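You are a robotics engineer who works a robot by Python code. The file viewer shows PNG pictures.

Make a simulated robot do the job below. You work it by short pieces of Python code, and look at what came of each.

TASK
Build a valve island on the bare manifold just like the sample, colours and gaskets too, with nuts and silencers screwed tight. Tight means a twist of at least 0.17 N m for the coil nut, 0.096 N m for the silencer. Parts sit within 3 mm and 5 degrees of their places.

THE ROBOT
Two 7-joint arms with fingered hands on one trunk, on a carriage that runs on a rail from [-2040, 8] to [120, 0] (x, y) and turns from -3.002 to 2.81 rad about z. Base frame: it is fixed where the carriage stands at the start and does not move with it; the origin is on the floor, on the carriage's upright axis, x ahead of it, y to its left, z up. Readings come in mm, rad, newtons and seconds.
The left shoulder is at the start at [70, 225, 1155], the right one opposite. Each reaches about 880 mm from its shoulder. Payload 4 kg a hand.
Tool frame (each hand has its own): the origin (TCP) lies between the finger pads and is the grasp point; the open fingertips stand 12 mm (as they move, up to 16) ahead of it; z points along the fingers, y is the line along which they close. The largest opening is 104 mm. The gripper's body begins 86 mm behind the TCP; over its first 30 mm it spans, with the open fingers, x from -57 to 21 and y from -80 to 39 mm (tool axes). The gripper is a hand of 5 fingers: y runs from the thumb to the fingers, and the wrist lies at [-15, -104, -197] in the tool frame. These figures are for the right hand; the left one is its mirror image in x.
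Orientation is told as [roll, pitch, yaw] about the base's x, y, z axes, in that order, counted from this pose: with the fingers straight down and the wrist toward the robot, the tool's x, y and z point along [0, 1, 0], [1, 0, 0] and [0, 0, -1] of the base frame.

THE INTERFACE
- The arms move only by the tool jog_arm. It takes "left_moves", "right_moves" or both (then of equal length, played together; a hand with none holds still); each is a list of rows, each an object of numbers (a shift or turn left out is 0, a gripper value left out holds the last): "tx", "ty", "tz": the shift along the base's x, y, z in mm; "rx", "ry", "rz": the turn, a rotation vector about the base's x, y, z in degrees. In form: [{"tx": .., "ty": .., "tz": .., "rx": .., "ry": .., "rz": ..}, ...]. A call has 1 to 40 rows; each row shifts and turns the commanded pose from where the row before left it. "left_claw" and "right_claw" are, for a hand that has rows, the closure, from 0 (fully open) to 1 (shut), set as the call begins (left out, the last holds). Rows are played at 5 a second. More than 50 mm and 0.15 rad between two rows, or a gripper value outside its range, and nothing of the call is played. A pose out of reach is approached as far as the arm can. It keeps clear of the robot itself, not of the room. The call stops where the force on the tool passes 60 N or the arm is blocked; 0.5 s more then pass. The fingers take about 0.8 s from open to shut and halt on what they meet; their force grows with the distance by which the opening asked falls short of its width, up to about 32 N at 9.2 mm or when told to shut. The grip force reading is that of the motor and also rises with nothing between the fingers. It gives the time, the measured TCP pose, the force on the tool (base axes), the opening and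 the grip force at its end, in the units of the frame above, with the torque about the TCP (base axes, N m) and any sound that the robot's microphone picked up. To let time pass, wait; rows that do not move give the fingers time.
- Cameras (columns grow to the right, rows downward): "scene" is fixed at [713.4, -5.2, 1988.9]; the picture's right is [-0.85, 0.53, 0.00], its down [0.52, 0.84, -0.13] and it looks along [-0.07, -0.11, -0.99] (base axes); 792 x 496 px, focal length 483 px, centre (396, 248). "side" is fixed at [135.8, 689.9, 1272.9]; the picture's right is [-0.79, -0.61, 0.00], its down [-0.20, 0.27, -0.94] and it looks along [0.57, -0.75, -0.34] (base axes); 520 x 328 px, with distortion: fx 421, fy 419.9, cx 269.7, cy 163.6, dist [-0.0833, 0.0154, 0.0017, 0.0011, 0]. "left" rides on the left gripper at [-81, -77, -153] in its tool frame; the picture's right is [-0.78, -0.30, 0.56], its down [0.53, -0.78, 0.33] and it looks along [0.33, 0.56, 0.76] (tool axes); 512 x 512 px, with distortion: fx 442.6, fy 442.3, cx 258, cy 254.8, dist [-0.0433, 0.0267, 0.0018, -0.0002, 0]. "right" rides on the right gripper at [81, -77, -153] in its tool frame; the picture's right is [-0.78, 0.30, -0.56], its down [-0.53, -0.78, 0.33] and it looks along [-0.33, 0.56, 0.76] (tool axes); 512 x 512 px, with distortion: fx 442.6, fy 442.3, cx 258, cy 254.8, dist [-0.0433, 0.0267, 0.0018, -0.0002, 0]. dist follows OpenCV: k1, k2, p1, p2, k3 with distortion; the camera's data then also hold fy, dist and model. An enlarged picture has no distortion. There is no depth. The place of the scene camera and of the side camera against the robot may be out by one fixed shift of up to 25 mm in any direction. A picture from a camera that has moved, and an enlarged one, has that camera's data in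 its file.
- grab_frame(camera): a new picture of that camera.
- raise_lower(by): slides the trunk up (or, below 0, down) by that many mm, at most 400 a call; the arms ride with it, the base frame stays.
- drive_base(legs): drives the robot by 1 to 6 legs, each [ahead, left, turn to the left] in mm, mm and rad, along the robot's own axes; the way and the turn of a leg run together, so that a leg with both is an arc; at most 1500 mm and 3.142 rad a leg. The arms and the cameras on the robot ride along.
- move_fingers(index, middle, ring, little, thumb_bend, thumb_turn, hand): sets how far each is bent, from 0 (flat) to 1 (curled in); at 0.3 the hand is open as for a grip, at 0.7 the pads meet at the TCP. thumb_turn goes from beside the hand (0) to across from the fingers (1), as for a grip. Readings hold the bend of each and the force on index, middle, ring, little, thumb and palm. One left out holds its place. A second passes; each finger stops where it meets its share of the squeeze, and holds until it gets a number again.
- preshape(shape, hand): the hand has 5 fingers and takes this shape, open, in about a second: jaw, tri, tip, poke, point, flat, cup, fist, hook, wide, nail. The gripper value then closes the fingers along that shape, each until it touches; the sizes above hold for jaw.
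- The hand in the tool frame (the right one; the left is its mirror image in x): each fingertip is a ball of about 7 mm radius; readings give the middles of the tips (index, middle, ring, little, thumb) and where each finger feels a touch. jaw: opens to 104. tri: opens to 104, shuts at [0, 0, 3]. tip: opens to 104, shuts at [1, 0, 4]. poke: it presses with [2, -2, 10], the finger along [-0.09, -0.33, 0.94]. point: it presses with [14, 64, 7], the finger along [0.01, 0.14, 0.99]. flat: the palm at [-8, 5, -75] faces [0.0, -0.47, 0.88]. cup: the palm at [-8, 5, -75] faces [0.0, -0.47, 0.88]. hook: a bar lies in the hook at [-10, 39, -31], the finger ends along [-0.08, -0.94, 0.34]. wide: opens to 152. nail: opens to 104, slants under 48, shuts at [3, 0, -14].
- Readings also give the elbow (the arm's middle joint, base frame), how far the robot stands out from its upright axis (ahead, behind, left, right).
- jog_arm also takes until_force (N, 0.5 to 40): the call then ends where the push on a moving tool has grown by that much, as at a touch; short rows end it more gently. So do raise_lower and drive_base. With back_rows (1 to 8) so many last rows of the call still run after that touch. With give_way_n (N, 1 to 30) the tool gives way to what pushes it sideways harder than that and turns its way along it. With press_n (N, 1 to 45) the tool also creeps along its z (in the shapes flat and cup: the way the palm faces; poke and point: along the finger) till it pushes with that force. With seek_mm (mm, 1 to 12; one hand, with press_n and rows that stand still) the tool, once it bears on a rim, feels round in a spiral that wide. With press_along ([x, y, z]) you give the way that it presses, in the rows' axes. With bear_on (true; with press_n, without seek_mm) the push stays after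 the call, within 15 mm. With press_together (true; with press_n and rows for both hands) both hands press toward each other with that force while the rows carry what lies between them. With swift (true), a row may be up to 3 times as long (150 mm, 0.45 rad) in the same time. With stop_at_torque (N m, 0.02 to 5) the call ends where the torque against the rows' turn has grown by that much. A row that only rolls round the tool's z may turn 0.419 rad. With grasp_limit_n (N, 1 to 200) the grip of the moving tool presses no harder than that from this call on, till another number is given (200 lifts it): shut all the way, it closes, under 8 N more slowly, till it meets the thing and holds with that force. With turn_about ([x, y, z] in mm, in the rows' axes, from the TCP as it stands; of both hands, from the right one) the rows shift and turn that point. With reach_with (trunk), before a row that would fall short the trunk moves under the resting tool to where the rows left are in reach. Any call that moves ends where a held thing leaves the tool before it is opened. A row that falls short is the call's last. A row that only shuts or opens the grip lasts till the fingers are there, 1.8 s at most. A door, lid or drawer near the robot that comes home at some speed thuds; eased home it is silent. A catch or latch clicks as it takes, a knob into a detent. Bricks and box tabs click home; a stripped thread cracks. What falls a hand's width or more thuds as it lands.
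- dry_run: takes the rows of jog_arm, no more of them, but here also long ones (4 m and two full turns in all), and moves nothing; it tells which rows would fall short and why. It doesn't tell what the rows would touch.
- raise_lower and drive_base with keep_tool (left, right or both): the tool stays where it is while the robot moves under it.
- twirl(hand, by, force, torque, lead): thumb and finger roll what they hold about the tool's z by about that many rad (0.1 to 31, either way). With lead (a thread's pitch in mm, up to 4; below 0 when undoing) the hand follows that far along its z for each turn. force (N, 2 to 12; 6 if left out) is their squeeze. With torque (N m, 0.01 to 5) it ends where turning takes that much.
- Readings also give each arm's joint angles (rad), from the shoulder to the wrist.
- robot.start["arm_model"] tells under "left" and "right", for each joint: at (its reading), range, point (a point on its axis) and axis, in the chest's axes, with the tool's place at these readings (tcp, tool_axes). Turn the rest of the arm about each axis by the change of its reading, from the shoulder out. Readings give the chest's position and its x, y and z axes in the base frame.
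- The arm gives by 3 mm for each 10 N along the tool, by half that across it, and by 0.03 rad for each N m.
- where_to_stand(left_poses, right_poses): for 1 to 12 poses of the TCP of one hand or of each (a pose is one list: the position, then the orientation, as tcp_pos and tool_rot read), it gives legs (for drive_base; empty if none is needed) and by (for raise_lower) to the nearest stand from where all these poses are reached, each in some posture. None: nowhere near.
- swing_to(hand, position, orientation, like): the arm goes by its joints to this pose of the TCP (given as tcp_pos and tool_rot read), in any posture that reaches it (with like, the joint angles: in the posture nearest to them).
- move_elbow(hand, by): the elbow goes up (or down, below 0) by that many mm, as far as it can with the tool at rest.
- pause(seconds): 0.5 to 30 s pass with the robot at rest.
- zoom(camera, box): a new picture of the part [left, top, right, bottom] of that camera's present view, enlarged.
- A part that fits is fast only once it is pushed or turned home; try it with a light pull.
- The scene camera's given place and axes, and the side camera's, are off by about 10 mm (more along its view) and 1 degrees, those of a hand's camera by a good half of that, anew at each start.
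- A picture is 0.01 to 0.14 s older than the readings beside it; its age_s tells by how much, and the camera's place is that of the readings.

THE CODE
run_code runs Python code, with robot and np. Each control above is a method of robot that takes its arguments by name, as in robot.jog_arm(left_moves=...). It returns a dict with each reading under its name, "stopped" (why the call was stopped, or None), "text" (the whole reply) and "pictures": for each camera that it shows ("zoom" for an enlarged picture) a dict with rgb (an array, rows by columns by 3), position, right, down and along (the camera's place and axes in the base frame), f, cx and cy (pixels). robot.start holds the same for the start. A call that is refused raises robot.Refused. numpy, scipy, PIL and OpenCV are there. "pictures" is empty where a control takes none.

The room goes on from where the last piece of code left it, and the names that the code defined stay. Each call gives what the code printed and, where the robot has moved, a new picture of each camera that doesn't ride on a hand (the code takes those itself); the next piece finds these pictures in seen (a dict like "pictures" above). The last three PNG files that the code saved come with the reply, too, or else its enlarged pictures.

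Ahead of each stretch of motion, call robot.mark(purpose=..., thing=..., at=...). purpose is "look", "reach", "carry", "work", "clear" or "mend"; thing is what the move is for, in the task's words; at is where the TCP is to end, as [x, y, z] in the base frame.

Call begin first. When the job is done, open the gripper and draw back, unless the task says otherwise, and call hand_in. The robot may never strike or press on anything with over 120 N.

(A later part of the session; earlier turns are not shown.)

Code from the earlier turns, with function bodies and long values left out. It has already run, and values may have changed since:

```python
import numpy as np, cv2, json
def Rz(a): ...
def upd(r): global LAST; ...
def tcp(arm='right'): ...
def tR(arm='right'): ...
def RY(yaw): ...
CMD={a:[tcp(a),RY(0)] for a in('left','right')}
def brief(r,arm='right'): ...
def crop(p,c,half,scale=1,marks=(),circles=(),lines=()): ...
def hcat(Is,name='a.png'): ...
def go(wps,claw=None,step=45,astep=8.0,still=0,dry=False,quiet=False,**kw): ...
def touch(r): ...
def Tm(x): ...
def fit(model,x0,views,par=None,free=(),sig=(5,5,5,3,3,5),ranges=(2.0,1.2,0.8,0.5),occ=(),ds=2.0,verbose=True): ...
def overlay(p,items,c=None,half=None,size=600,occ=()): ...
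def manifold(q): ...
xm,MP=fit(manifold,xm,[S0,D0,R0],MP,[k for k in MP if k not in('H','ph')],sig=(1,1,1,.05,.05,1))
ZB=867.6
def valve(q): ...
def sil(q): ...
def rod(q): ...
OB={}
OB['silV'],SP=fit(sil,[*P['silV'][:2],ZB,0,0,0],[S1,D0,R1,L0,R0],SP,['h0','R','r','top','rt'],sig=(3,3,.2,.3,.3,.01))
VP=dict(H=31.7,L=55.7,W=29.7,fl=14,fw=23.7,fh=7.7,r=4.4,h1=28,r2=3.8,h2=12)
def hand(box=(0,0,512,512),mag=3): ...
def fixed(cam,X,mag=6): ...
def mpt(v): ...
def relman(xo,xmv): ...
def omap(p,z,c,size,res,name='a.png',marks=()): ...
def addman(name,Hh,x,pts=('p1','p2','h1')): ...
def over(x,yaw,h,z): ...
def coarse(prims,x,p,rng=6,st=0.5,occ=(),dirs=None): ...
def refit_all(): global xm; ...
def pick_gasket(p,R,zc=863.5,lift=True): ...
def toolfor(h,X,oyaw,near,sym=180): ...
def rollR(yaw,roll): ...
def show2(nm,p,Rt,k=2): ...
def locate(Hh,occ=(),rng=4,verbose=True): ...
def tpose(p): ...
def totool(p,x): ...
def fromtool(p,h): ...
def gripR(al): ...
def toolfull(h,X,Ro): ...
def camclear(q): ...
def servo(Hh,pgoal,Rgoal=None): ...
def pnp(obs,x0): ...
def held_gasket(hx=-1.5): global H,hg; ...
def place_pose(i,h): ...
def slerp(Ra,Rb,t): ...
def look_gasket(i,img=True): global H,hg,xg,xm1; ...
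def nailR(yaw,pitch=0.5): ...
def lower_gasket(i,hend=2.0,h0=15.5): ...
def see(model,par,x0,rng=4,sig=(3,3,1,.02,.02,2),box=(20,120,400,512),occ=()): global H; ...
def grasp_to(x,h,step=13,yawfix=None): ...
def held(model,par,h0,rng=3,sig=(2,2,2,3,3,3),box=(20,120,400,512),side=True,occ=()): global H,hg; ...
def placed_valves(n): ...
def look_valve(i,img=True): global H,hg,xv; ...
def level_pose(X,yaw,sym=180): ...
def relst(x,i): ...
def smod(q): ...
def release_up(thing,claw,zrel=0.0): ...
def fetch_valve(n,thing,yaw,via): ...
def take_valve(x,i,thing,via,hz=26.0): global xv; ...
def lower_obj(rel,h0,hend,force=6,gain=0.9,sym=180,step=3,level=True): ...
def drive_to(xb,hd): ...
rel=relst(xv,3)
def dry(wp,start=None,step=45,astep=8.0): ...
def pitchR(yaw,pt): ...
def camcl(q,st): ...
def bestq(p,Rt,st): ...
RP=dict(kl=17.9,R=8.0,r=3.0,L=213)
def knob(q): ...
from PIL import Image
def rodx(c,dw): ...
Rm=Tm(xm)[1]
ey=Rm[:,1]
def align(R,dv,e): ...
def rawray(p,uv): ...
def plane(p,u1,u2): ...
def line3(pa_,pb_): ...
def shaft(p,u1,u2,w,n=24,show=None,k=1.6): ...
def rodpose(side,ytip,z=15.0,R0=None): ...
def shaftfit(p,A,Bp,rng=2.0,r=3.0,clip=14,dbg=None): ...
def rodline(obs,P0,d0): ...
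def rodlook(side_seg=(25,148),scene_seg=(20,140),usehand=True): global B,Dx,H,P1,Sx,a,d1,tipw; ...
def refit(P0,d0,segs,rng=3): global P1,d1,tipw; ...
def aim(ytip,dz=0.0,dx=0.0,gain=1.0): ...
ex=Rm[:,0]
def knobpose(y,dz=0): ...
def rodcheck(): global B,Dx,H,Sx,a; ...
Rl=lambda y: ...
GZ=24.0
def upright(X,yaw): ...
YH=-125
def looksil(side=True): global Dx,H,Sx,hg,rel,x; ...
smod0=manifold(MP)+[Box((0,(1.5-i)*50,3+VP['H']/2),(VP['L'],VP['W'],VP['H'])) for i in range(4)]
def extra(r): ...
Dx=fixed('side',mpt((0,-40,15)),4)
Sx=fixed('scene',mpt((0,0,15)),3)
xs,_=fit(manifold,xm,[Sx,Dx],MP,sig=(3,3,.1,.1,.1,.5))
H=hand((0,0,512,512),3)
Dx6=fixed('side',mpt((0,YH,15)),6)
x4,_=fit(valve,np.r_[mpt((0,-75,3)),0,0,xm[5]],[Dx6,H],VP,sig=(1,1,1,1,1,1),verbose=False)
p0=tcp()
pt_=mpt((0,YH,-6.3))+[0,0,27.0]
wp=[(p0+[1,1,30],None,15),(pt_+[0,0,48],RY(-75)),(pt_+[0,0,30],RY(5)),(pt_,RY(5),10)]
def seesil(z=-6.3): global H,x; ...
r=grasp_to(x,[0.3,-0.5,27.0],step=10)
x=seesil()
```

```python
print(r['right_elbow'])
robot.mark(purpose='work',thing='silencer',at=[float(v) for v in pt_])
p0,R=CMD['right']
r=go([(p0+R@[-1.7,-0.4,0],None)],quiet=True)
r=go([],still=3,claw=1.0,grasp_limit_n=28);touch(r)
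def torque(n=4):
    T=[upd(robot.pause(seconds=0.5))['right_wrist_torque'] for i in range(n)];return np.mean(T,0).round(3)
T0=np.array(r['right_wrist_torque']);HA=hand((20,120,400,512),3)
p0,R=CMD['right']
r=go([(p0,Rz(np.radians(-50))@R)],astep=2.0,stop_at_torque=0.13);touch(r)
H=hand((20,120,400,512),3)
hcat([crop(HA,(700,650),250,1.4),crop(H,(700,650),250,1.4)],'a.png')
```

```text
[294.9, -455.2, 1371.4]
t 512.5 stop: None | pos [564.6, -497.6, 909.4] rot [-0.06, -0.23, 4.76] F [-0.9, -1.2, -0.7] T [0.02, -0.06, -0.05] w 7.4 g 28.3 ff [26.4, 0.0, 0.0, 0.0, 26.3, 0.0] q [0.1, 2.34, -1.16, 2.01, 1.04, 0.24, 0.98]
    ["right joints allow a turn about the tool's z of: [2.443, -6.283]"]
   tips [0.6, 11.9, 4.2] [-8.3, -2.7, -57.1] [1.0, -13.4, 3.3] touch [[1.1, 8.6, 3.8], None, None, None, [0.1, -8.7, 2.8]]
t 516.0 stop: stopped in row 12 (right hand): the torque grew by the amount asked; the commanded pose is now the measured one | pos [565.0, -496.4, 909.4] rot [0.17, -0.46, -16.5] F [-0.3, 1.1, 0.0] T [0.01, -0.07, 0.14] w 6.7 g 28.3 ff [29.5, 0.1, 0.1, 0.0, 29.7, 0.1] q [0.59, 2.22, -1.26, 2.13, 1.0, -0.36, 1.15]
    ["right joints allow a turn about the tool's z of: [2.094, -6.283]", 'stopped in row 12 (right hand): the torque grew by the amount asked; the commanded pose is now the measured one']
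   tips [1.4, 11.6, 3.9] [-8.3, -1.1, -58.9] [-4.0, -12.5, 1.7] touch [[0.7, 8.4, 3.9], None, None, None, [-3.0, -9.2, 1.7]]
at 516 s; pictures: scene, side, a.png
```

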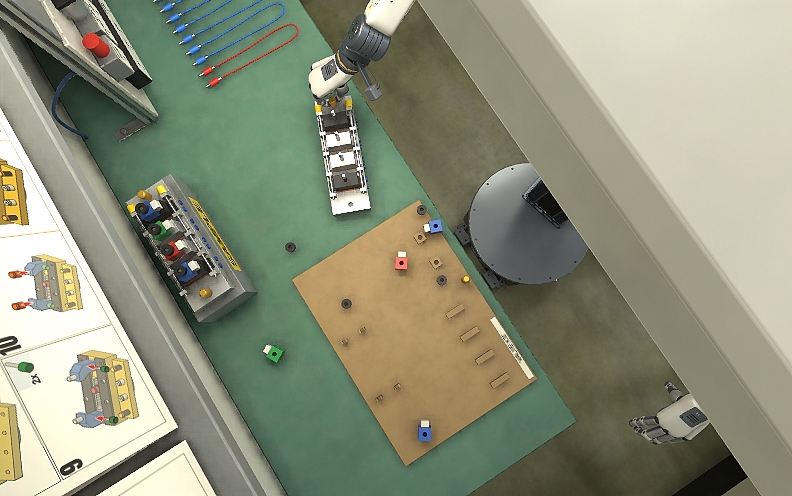

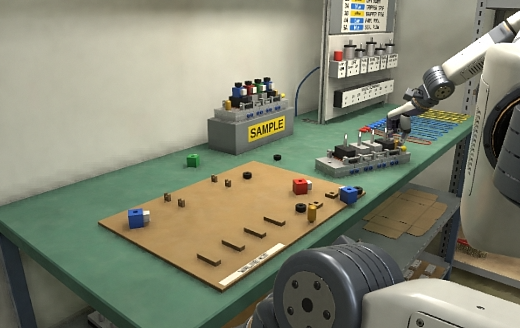

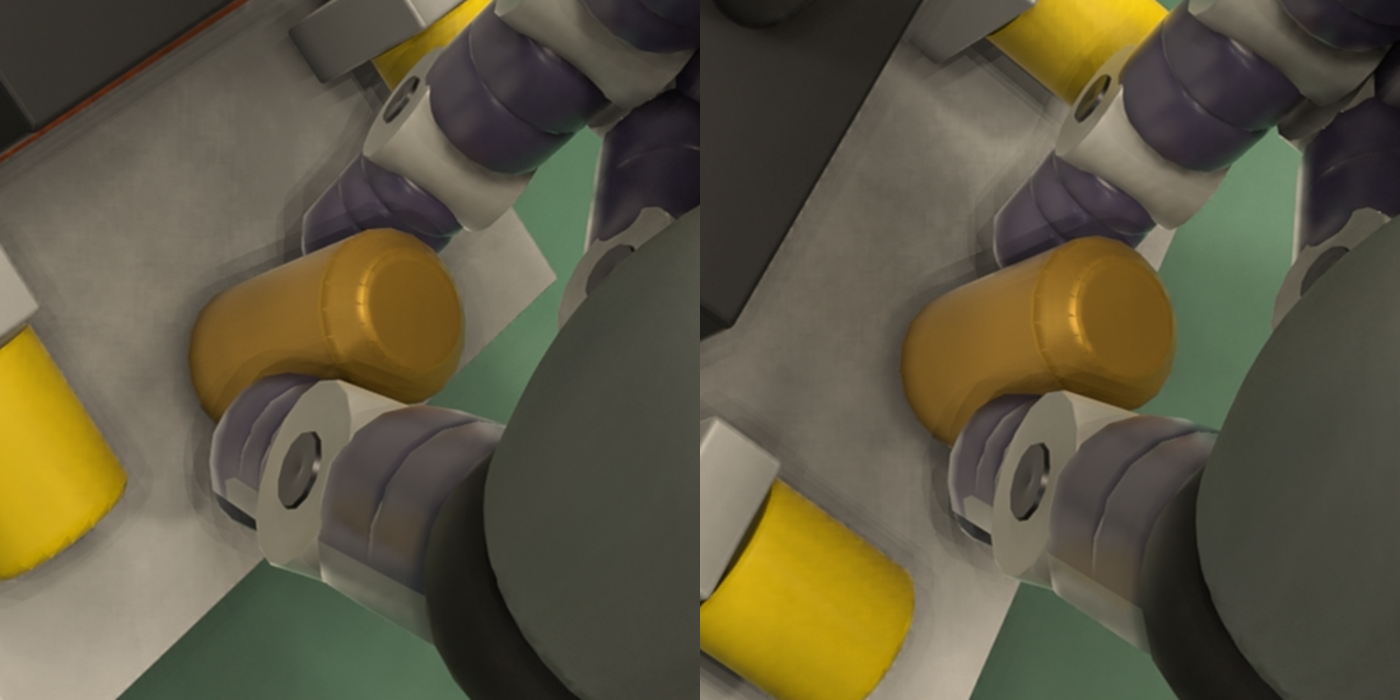

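```python
T=[]
for i in range(5):
    r=upd(robot.pause(seconds=0.5));T.append(r['right_wrist_torque'])
print(T,np.mean(T,0));extra(r);print([k for k in r if 'mean' in k],r.get('right_mean force'))
```

```text
[[0.03, -0.04, 0.17], [-0.01, -0.03, 0.14], [0.01, -0.08, 0.19], [0.02, -0.03, 0.18], [0.0, -0.02, 0.21]] [ 0.01 -0.04  0.18]
    []
['left_mean force', 'right_mean force'] [0.18, -2.59, 0.36]
at 518 s; pictures: scene, side
```

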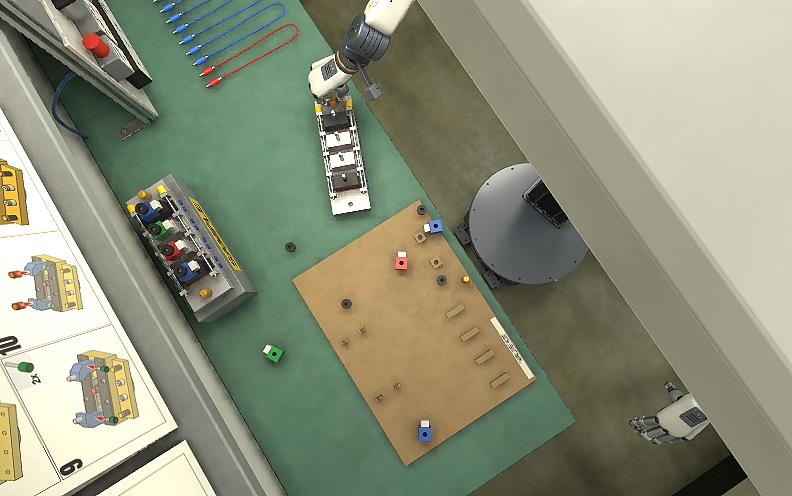

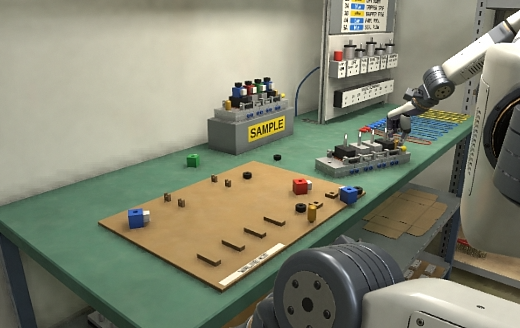

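```python
p0,R=CMD['right']
se=OB['silE'][:3].copy();se[2]=ZB;hsil=np.array([0.3,-0.7,3.5]);YS=150
ps=se+[0,0,GZ]-RY(YS)@hsil
wp=[(p0+[0,0,25],None,13),(p0+[0,-3,85],RY(-5),30),(np.array([560,-250,1000.]),RY(70)),(ps+[8,-30,70],RY(YS-8)),(ps+[0,0,26],RY(YS),22)]
ok=dry(wp+[(ps,None)]);print(ok)
if ok[0]:
    robot.mark(purpose='clear',thing='silencer',at=[float(v) for v in p0+[0,0,85]])
    r=go([],still=2,claw=0.70,grasp_limit_n=200,quiet=True)
    r=go(wp[:2],quiet=True)
    robot.mark(purpose='reach',thing='silencer',at=[float(v) for v in ps])
    r=go(wp[2:]);touch(r);print(r['right_elbow'],camclear(np.array(r['right_joint angles'])))
    x=see(sil,SP,np.r_[se,0,0,0],rng=4,sig=(3,3,.03,.02,.02,.02))
    overlay(H,[(sil(SP),x)],half=220,size=800).save('a.png')
```

```text
(True, 'every row is in reach', 28)
t 526.7 stop: None | pos [527.9, 28.0, 922.2] rot [0.23, 0.29, 150.0] F [0.7, 0.0, 0.6] T [-0.02, 0.05, 0.01] w 28.2 g 0.1 ff [0.0, 0.1, 0.0, 0.0, 0.1, 0.0] q [1.1, 0.59, -1.06, 1.85, 1.85, -1.65, -1.13]
    ["right joints allow a turn about the tool's z of: [3.491, -2.269]"]
   tips [0.2, 23.3, 5.6] [-9.7, -3.5, -47.4] [0.3, -23.7, 2.9] touch None
[539.5, -303.6, 1022.8] [54. 74. 99.]
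seen [529.99  26.83 867.6    0.    -0.     0.  ] vs [-0.26 -1.67  0.    0.   -0.    0.  ] in tool [ 0.2  -2.53 53.54]
at 527 s; pictures: scene, side, a.png
```

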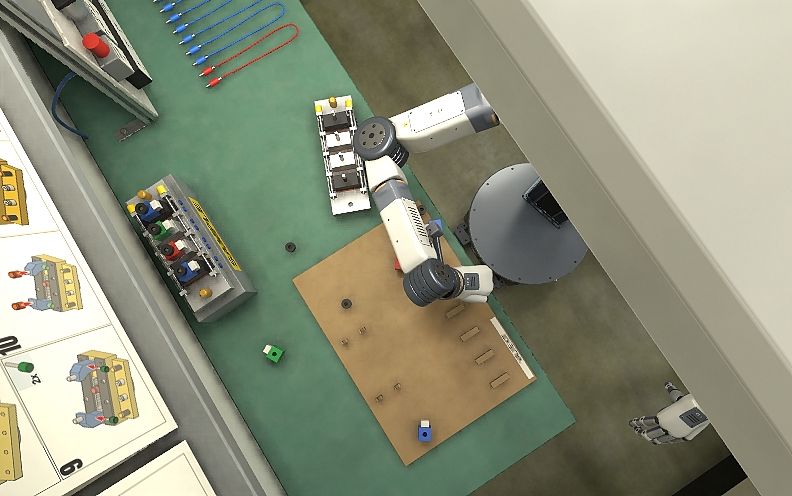

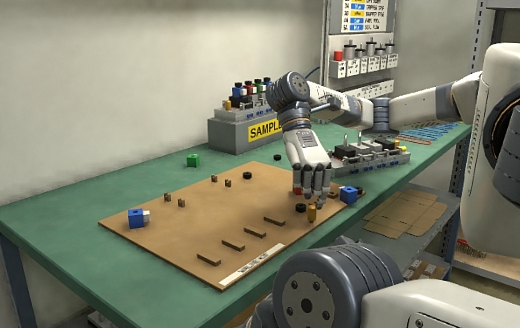

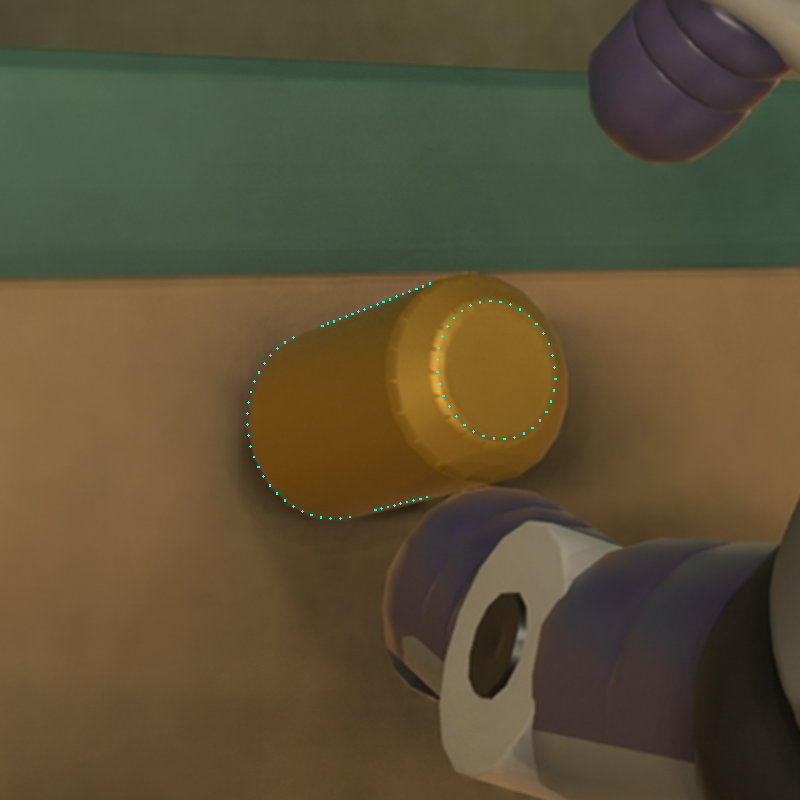

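```python
r=upd(robot.move_elbow(hand='right',by=130));brief(r);print(r['right_elbow'])
x=see(sil,SP,np.r_[se,0,0,0],rng=4,sig=(3,3,.03,.02,.02,.02))
p0,R=CMD['right'];a,B=tpose(H);d=totool(H,x)[0]-(hsil+[0,0,GZ]);hy=(p0-a)*[1,1,0]
tg=p0+R@d-hy*0.5
r=go([(np.r_[tg[:2],p0[2]-8],None),(tg,None)],step=10);touch(r)
x=see(sil,SP,np.r_[se,0,0,0],rng=3,sig=(3,3,.03,.02,.02,.02))
overlay(H,[(sil(SP),x)],half=220,size=800).save('a.png')
```

```text
t 528.2 stop: None | pos [527.4, 29.0, 922.0] rot [0.11, 0.29, 149.89] F [0.3, -0.6, 0.1] T [0.0, 0.01, -0.02] w 28.2 g 0.0 ff [0.1, 0.0, 0.1, 0.0, 0.0, 0.0] q [1.59, 0.67, -1.69, 1.86, 2.18, -1.25, -1.32]
[562.5, -322.4, 1155.0]
seen [530.63  27.24 867.6    0.    -0.     0.  ] vs [ 0.38 -1.26  0.    0.   -0.    0.  ] in tool [-1.01 -2.5  54.62]
t 529.3 stop: None | pos [529.0, 27.7, 893.6] rot [0.23, 0.29, 149.89] F [-0.1, 0.2, 0.7] T [0.02, -0.01, 0.0] w 28.2 g 0.1 ff [0.1, 0.0, 0.0, 0.1, 0.0, 0.0] q [1.54, 0.66, -1.71, 1.84, 2.13, -1.23, -1.34]
    ["right joints allow a turn about the tool's z of: [3.491, -2.269]"]
   tips [0.2, 23.3, 5.6] [-9.7, -3.5, -47.4] [0.3, -23.7, 2.9] touch None
seen [530.09  26.16 867.6    0.     0.    -0.  ] vs [-0.16 -2.34  0.    0.    0.   -0.  ] in tool [ 0.71 -1.46 26.38]
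at 529 s; pictures: scene, side, a.png
```

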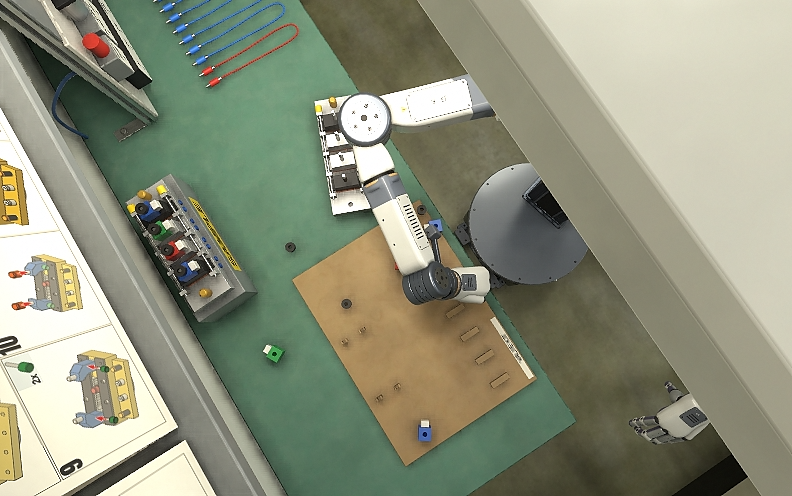

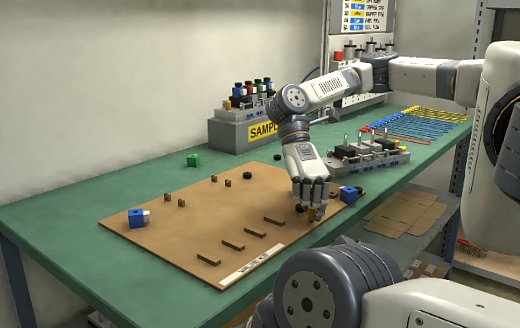

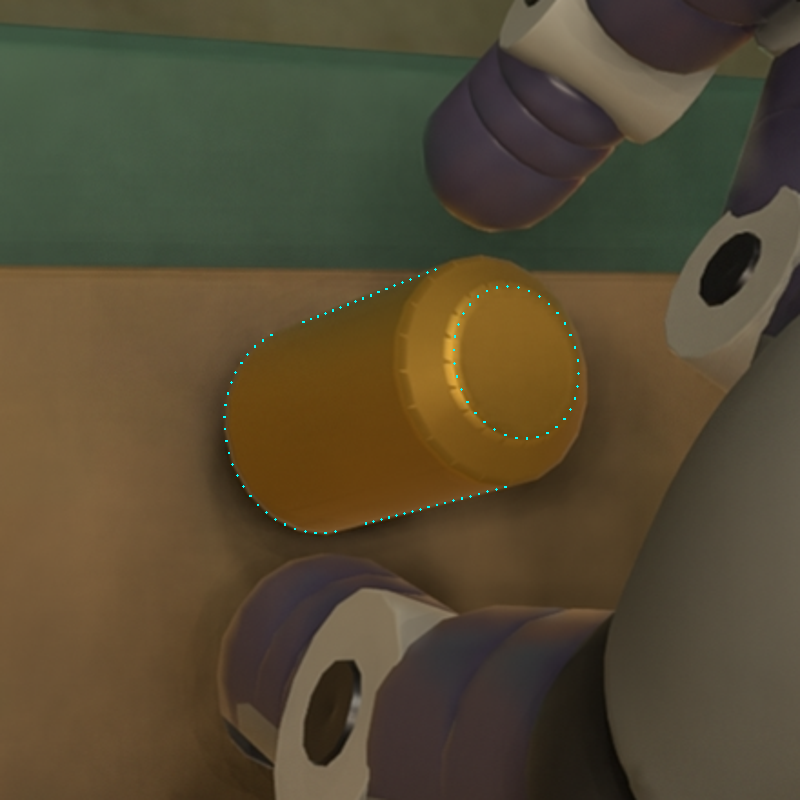

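```python
p0,R=CMD['right']
r=go([(p0+R@[0.2,-0.8,-0.5],None)],still=4,claw=1.0,grasp_limit_n=7.5);touch(r)
x=see(sil,SP,np.r_[se,0,0,0],rng=3,sig=(3,3,.03,2,2,.02));hg=totool(H,x);print(hg[1][:,2])
YH=125;Rh=RY(165);ph=mpt((0,YH,9))-Rh@hg[0]
robot.mark(purpose='carry',thing='silencer',at=[float(v) for v in ph-[0,0,12]])
p0,R=CMD['right']
wp=[(p0+[0,0,12],None,6),(p0+[10,-20,62],None,25),(ph+ey*25+[-8,0,35],Rh,38),(ph+[0,0,14],Rh,18),(ph,Rh,14)]
if min(r['right_finger forces'][0],r['right_finger forces'][4])>3 and dry(wp)[0]:
    r=go(wp);touch(r);print(r['right_elbow']);looksil()
```

```text
t 531.6 stop: None | pos [531.2, 28.4, 896.1] rot [0.11, 0.29, 149.89] F [0.1, -1.3, -0.4] T [0.01, 0.01, -0.01] w 14.4 g 7.7 ff [6.4, 0.0, 0.0, 0.0, 6.4, 0.0] q [1.54, 0.66, -1.71, 1.84, 2.13, -1.23, -1.34]
    ["right joints allow a turn about the tool's z of: [3.491, -2.269]"]
   tips [1.3, 12.2, 3.5] [-9.0, -1.6, -58.1] [0.7, -16.0, 3.3] touch [[-0.1, 8.1, 3.9], None, None, None, [0.7, -10.6, 3.5]]
seen [531.26  26.16 867.6   -0.89   0.88  -0.  ] vs [ 1.01 -2.34  0.   -0.89  0.88 -0.  ] in tool [ 0.63 -1.39 28.2 ]
[-0.02 -0.01 -1.  ]
t 535.3 stop: None | pos [657.1, -264.8, 926.4] rot [0.11, 0.17, 164.73] F [0.4, 0.1, 0.5] T [0.0, -0.01, -0.02] w 14.4 g 8.1 ff [6.2, 0.0, 0.1, 0.0, 6.2, 0.0] q [1.59, 1.08, -1.68, 1.44, 2.09, -1.9, -2.21]
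    ["right joints allow a turn about the tool's z of: [4.887, -1.047]"]
   tips [1.3, 12.2, 3.5] [-9.0, -1.6, -58.1] [0.7, -16.0, 3.3] touch [[0.0, 6.8, 3.5], None, None, None, [0.6, -10.2, 3.0]]
[488.8, -440.3, 1151.6]
view shift [-0.41  2.54 -0.16] [ 0.13 -0.37 -0.01] true tcp [ 656.   -262.44  926.71] cmd [ 658.82 -264.06  926.12]
fit [ 657.66 -263.36  899.51    0.22    0.13   14.9 ] sd [0.13 0.11 0.1  0.26 0.3  0.02] n [41, 84] inl 0.82 {}
rel hole [-2.8   0.64 10.59] axis [0.005, -0.002, 1.0] in tool [ 0.43 -1.64 27.22]
at 535 s; pictures: scene, side, a.png
```

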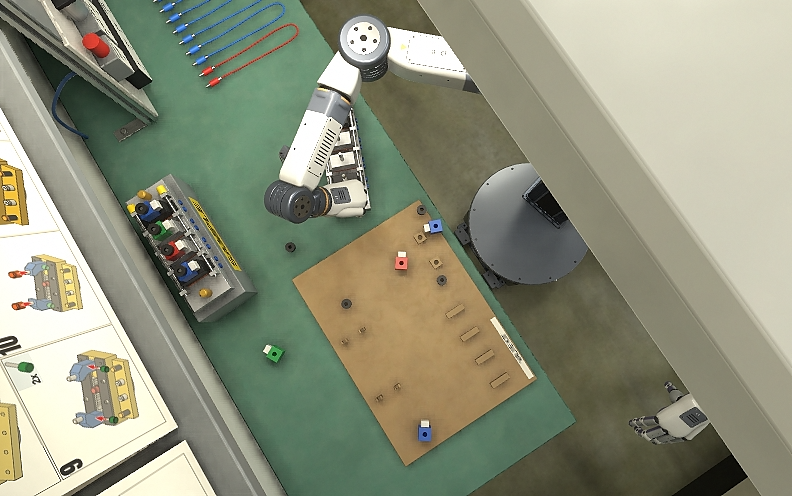

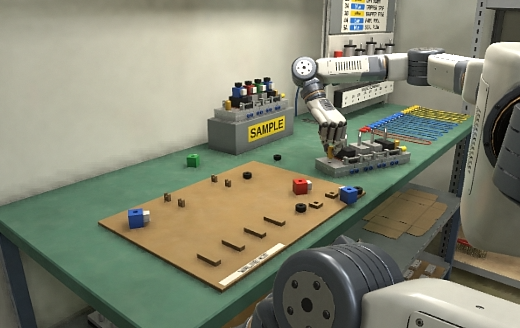

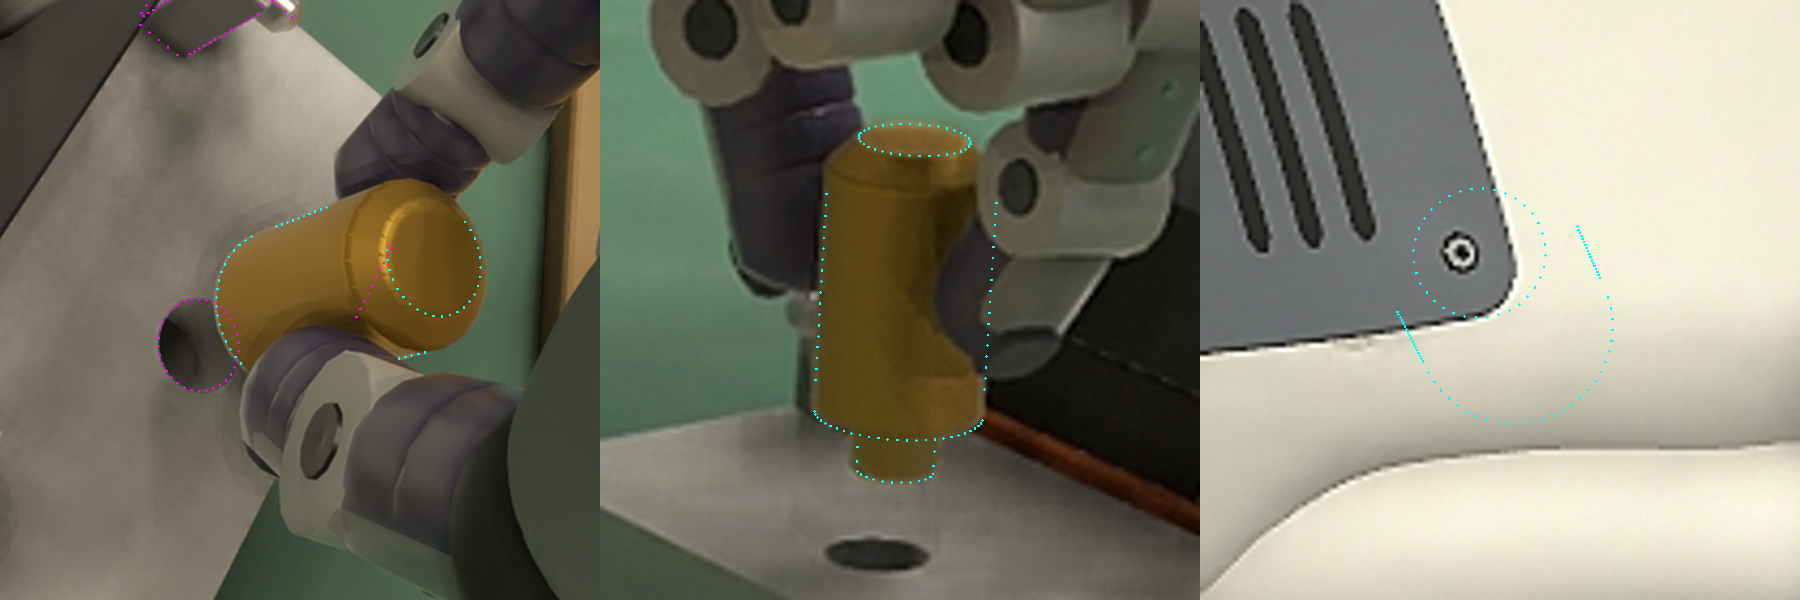

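```python
p0,R=CMD['right'];c_=-Rm@np.r_[(rel[:2]-[0,YH])*0.65,0]
r=go([(p0+c_+[0,0,-7.5],None,4)],quiet=True);looksil()
e=rel[:2]-[0,YH]
if np.abs(e).max()<1.6:
    p0,R=CMD['right'];c_=-Rm@np.r_[e*0.9,0]
    r=go([(p0+c_+[0,0,-1.5],None,3),(p0+c_+[0,0,-11],None,1.5)],until_force=3);touch(r);looksil()
```

```text
view shift [-0.1   2.03  0.86] [ 0.04 -0.03  0.  ] true tcp [ 659.21 -263.05  918.91] cmd [ 660.33 -265.14  918.63]
fit [ 660.83 -264.47  891.41   -0.88    0.52   14.81] sd [0.13 0.12 0.1  0.35 0.27 0.02] n [42, 82] inl 0.73 {}
rel hole [0.55 0.83 2.49] axis [-0.001, 0.018, 1.0] in tool [ 0.91 -1.87 27.51]
t 538.1 stop: stopped in row 7 (right hand): the force on the tool changed by as much as was asked; the commanded pose now lies on the row's line, as far along as the tool got | pos [659.2, -264.0, 914.0] rot [0.11, 0.17, 164.73] F [0.7, -0.5, 0.8] T [0.01, 0.01, 0.01] w 14.3 g 7.6 ff [6.4, 0.0, 0.0, 0.0, 6.8, 0.1] q [1.56, 1.08, -1.68, 1.42, 2.08, -1.88, -2.23]
    ["right joints allow a turn about the tool's z of: [4.887, -0.873]", "stopped in row 7 (right hand): the force on the tool changed by as much as was asked; the commanded pose now lies on the row's line, as far along as the tool got"]
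   tips [1.3, 12.2, 3.5] [-9.0, -1.6, -58.1] [0.7, -16.0, 3.3] touch [[0.2, 6.1, 4.1], None, None, None, [0.9, -9.8, 2.7]]
view shift [0.2  1.13 0.94] [0.02 0.06 0.04] true tcp [ 658.63 -264.04  913.92] cmd [ 659.2 -264.   914. ]
fit [ 660.25 -265.41  886.67   -0.4     0.44   14.87] sd [0.12 0.11 0.1  0.32 0.24 0.02] n [41, 71] inl 0.79 {}
rel hole [ 0.36 -0.25 -2.25] axis [0.003, 0.01, 1.0] in tool [ 0.82 -1.85 27.26]
at 538 s; pictures: scene, side, a.png
```

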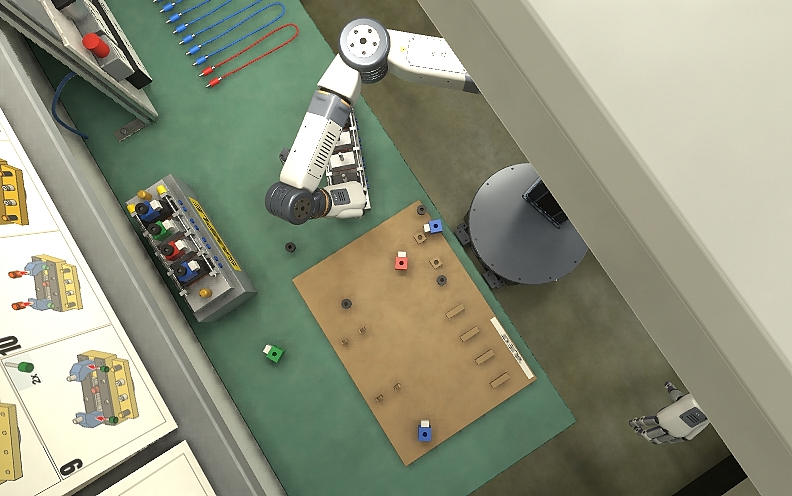

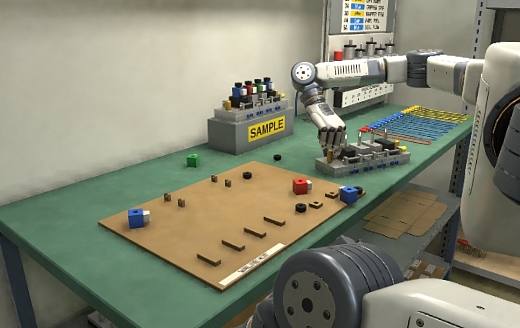

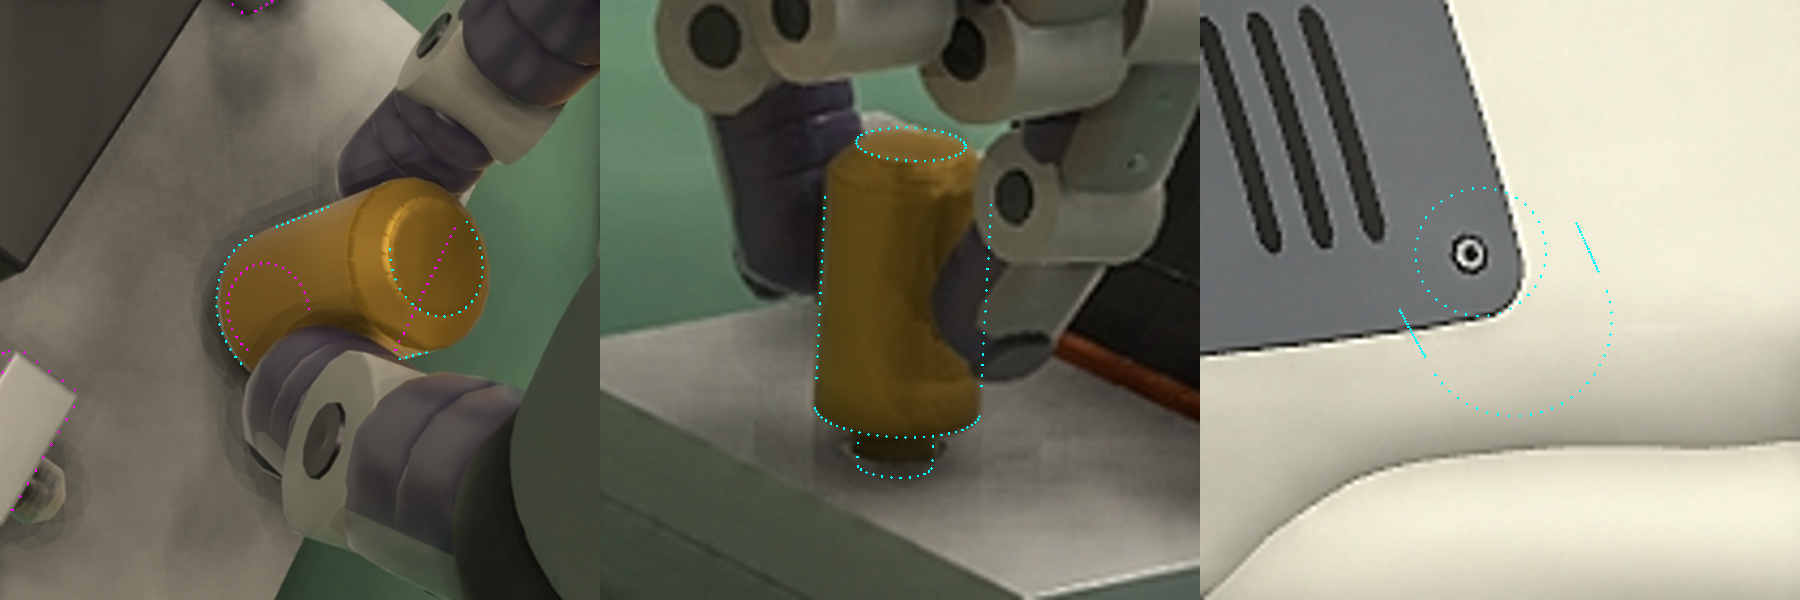

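```python
robot.mark(purpose='work',thing='silencer',at=[float(v) for v in mpt((0,YH,21))])
r=upd(robot.twirl(hand='right',by=18.5,force=6,lead=1.25));brief(r);extra(r);touch(r)
CMD['right']=[tcp(),tR()]
looksil()
```

```text
t 592.9 stop: the grip shut on nothing | pos [667.5, -275.5, 911.3] rot [0.29, 0.29, -4.24] F [-0.2, -2.5, 0.8] T [-0.01, -0.03, 0.0] w 0.0 g 9.3 ff [0.1, 0.0, 0.0, 0.0, 0.0, 0.1] q [1.32, 1.55, -1.47, 2.21, 0.9, -1.14, 1.15]
    ['fingers rolled: 17.296', 'strokes: 21', 'stopped: the grip shut on nothing']
   tips [1.0, 1.4, 3.2] [-9.0, -1.6, -58.1] [-5.2, -5.8, 1.9] touch None
view shift [ 2.75 -0.71  0.51] [-0.41  0.06 -0.54] true tcp [ 668.71 -277.32  910.61] cmd [ 667.5 -275.5  911.3]
fit [ 665.18 -277.08  883.98    0.61    0.17 -154.71] sd [0.25 0.45 0.37 1.05 0.68 0.02] n [7, 65] inl 0.88 {}
rel hole [ 9.41 -9.13 -4.95] axis [-0.009, 0.005, 1.0] in tool [-0.03 -3.41 26.64]
at 593 s; pictures: scene, side, a.png
```

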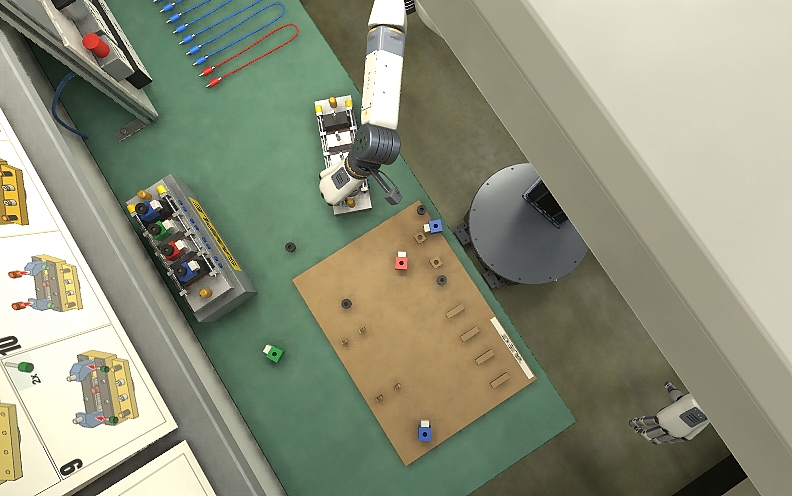

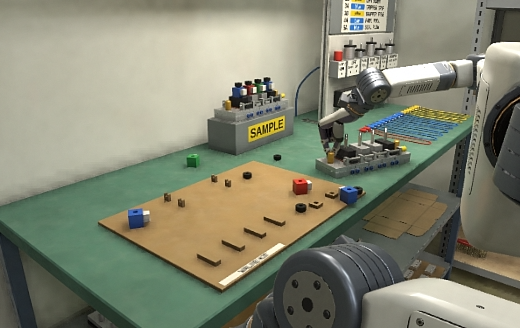

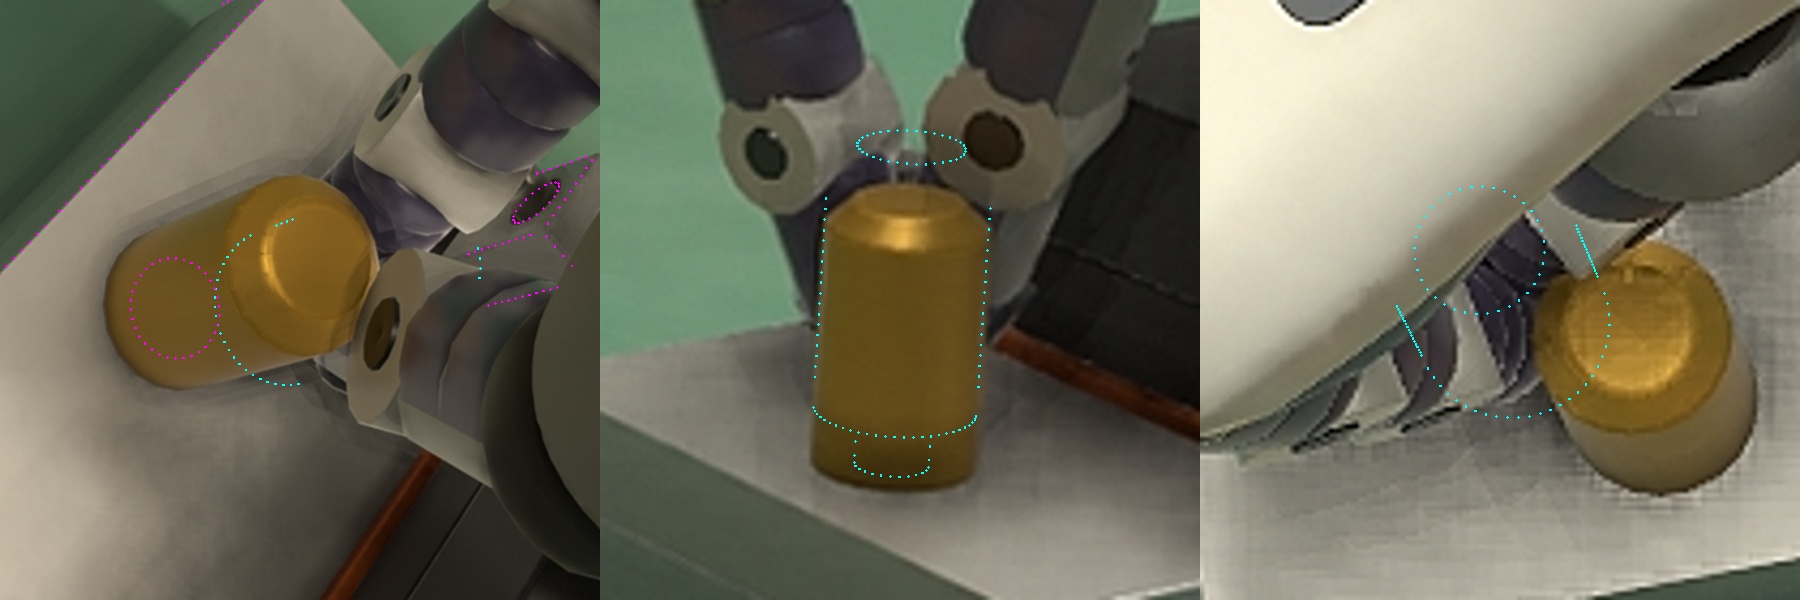

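```python
print(r.get('right_mean force'),r['right_elbow'],r['right_fingertips'])
Dx=fixed('side',mpt((0,30,25)),4);Sx=fixed('scene',mpt((0,0,15)),3)
xs,_=fit(manifold,xm,[Sx,Dx],MP,sig=(3,3,.1,.1,.1,.5));print(xs-xm)
Dx6=fixed('side',mpt((0,95,45)),6);Sx6=fixed('scene',mpt((0,95,45)),6);H=hand((0,0,512,512),2)
Image.fromarray(Dx6['rgb']).resize((1300,820),Image.BICUBIC).save('a.png');Image.fromarray(Sx6['rgb']).resize((1188,744),Image.BICUBIC).save('b.png');Image.fromarray(H['rgb']).save('c.png')
```

```text
[-0.59, -2.39, 0.36] [352.5, -524.1, 1144.7] [[1.0, 1.4, 3.2], [-9.0, -1.6, -58.1], [-25.1, -4.9, -66.4], [-36.7, -5.9, -70.6], [-5.2, -5.8, 1.9]]
fit [ 610.72 -379.75  888.9     0.07    0.28  -21.99] sd [0.05 0.07 0.07 0.03 0.11 0.04] n [883, 938] inl 0.80 {}
[-1.22  0.67 -0.03  0.07  0.35  0.62]
at 593 s; pictures: a.png, b.png, c.png
```

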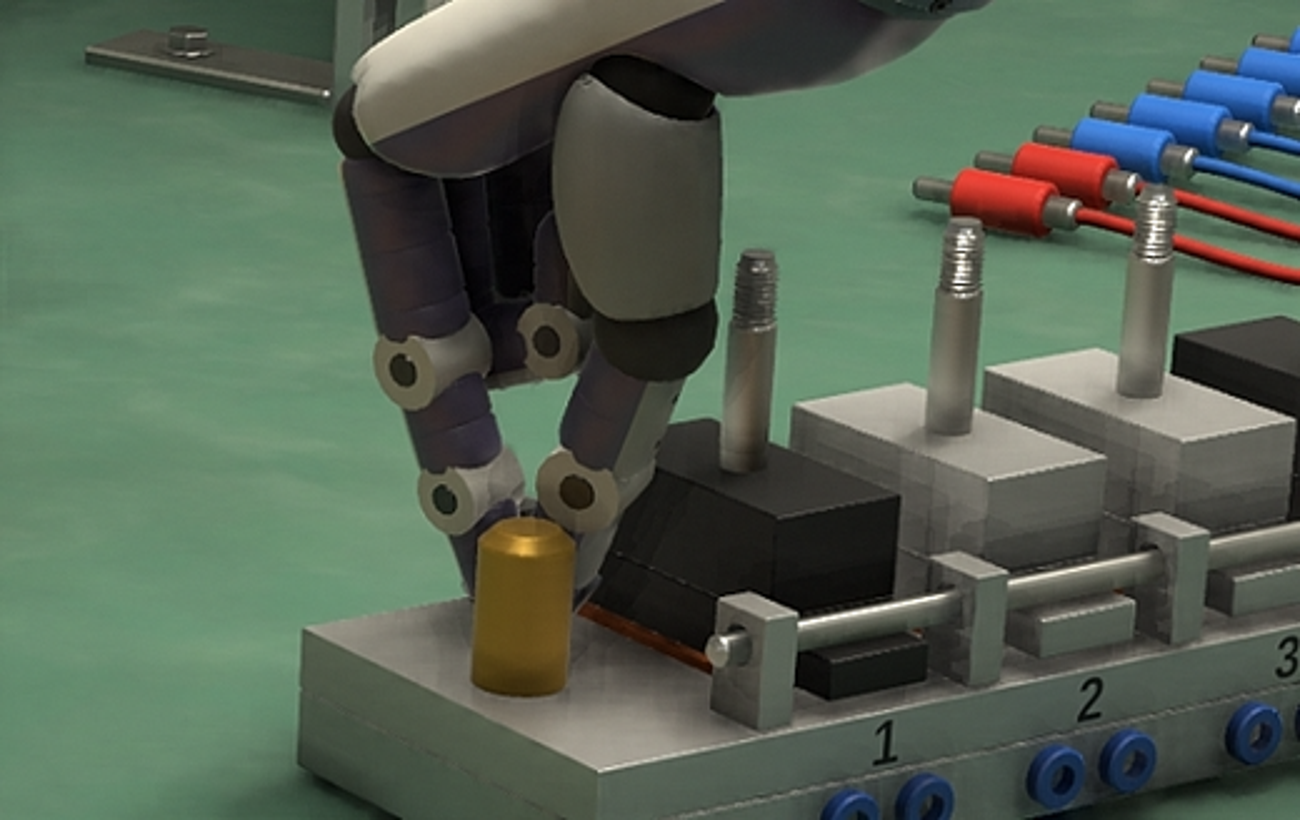

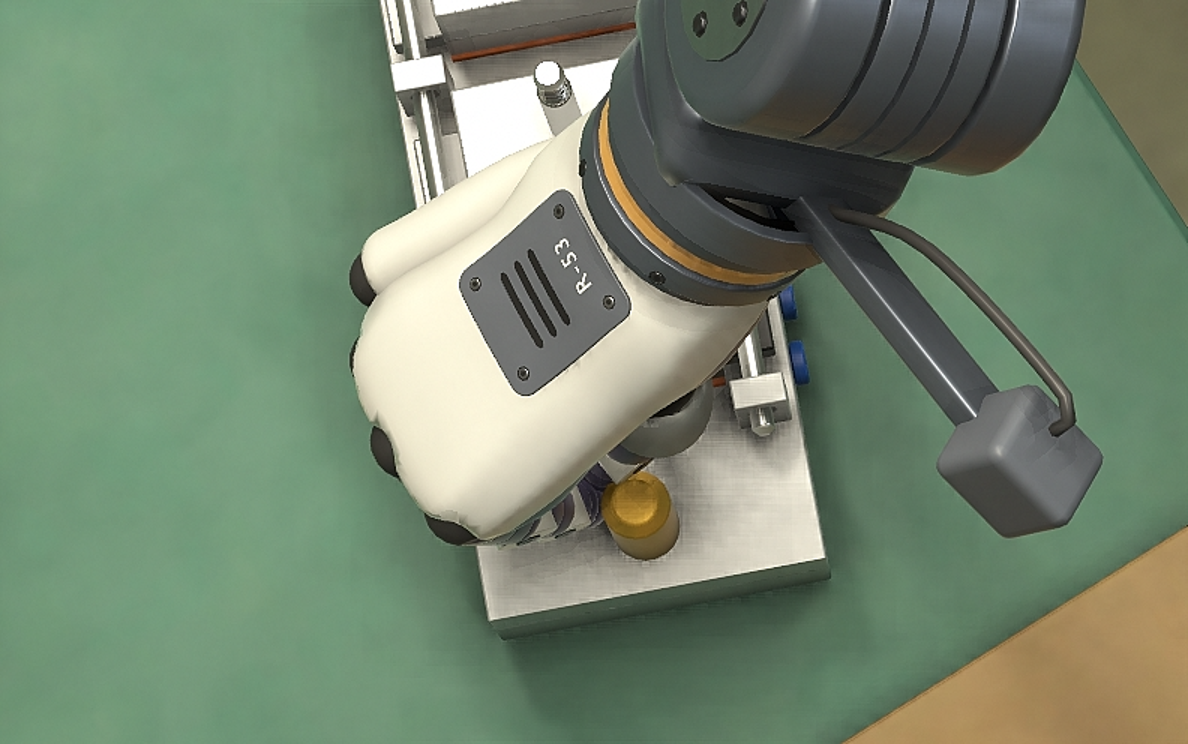

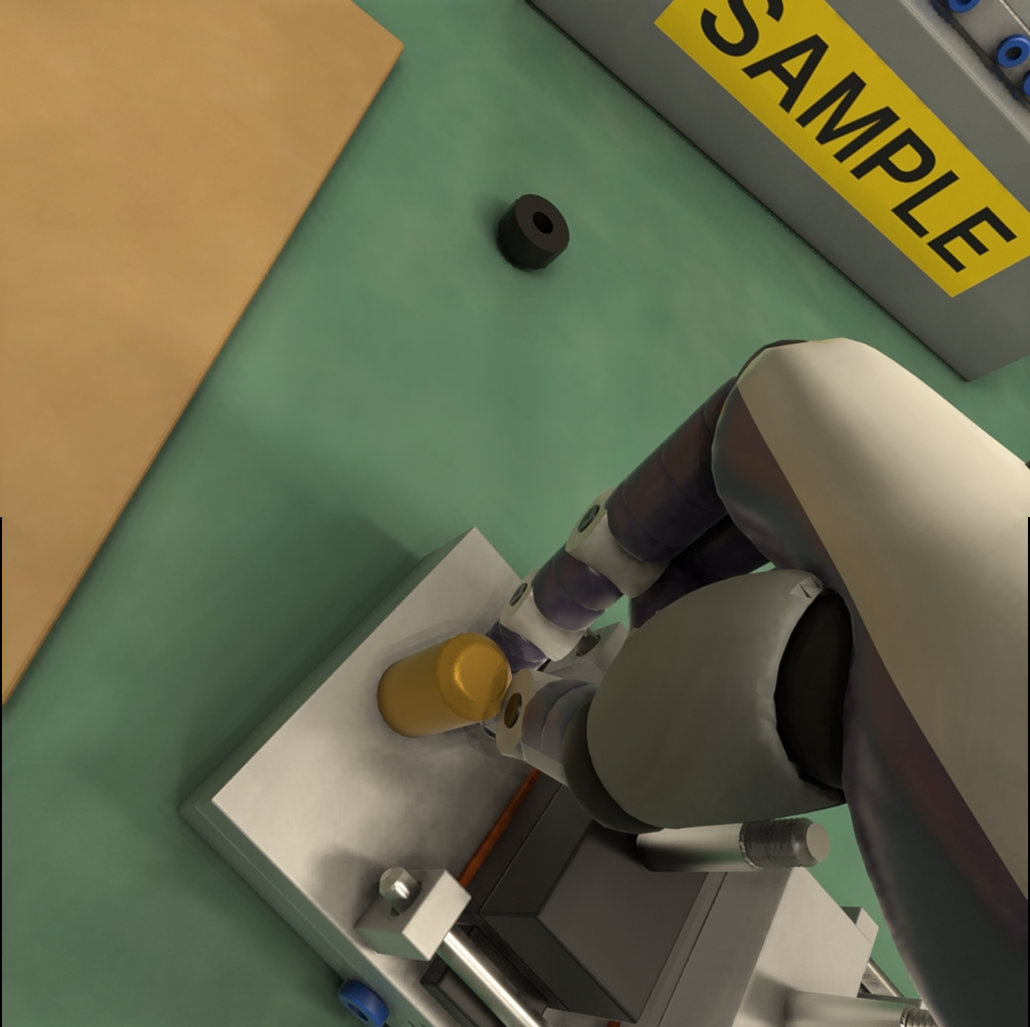

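```python
xm_old=xm.copy()
def remanifold():
    global xm,Rm,ex,ey
    Sx=fixed('scene',mpt((0,0,15)),3);Dx=fixed('side',mpt((0,0,15)),4)
    x0=xm.copy();x0[2:5]=xm_old[2:5]
    xs,_=fit(manifold,x0,[Sx,Dx],MP,sig=(3,3,.01,.005,.005,1),occ=[(smod0[len(manifold(MP)):],xm)],verbose=False);print('manifold',xs,'moved',xs-xm)
    xm=xs;Rm=Tm(xm)[1];ex,ey=Rm[:,0],Rm[:,1]
remanifold()
robot.mark(purpose='mend',thing='silencer',at=[float(v) for v in mpt((0,YH,21))])
p0,R=CMD['right'];pt_=mpt((0,YH,-6.3))+[0,0,27.0]
wp=[(p0+[1,-1.5,15],None,8),(p0+[1,-1.5,65],None,25),(pt_+[0,0,66],RY(75)),(pt_+[0,0,50],RY(135)),(pt_+[0,0,28],RY(155))]
ok=dry(wp+[(pt_,None)]);print(ok)
if ok[0]:
    r=go(wp[:2],quiet=True);brief(r)
    r=go(wp[2:],claw=0.71,grasp_limit_n=200,astep=8.5);print(r['right_elbow'],camclear(np.array(r['right_joint angles'])))
    remanifold()
    x=seesil();overlay(H,[(sil(SP),x),(manifold(MP),xm)],c=(500,700),half=480,size=900).save('a.png')
```

```text
manifold [ 610.66 -379.76  888.93   -0.     -0.06  -21.95] moved [-1.28  0.66 -0.    0.   -0.    0.66]
(True, 'every row is in reach', 26)
t 594.2 stop: None | pos [667.5, -278.5, 977.8] rot [0.29, 0.29, -4.24] F [0.9, -1.0, -0.1] T [0.03, 0.02, 0.0] w 0.0 g 7.1 ff [0.1, 0.0, 0.0, 0.0, 0.0, 0.0] q [1.42, 1.56, -1.33, 2.22, 1.08, -1.29, 1.04]
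t 599.1 stop: None | pos [656.8, -264.5, 936.3] rot [0.23, -0.29, 154.99] F [-0.2, 0.0, 0.4] T [0.0, -0.02, 0.0] w 29.0 g 0.1 ff [0.1, 0.0, 0.0, 0.0, 0.0, 0.1] q [1.43, 1.12, -1.41, 1.44, 2.08, -1.93, -2.03]
    ["right joints allow a turn about the tool's z of: [4.712, -1.047]"]
[480.8, -451.6, 1127.4] [55. 69. 91.]
manifold [ 610.66 -379.75  888.93   -0.     -0.06  -22.02] moved [ 0.01  0.01  0.    0.   -0.   -0.06]
view shift [-0.76  0.4  -0.23] [ 0.17 -0.12  0.01] true tcp [ 656.18 -263.51  936.61] cmd [ 657.4  -263.83  937.62]
in tool [-0.23 -1.62 53.98]
at 599 s; pictures: scene, side, a.png
```

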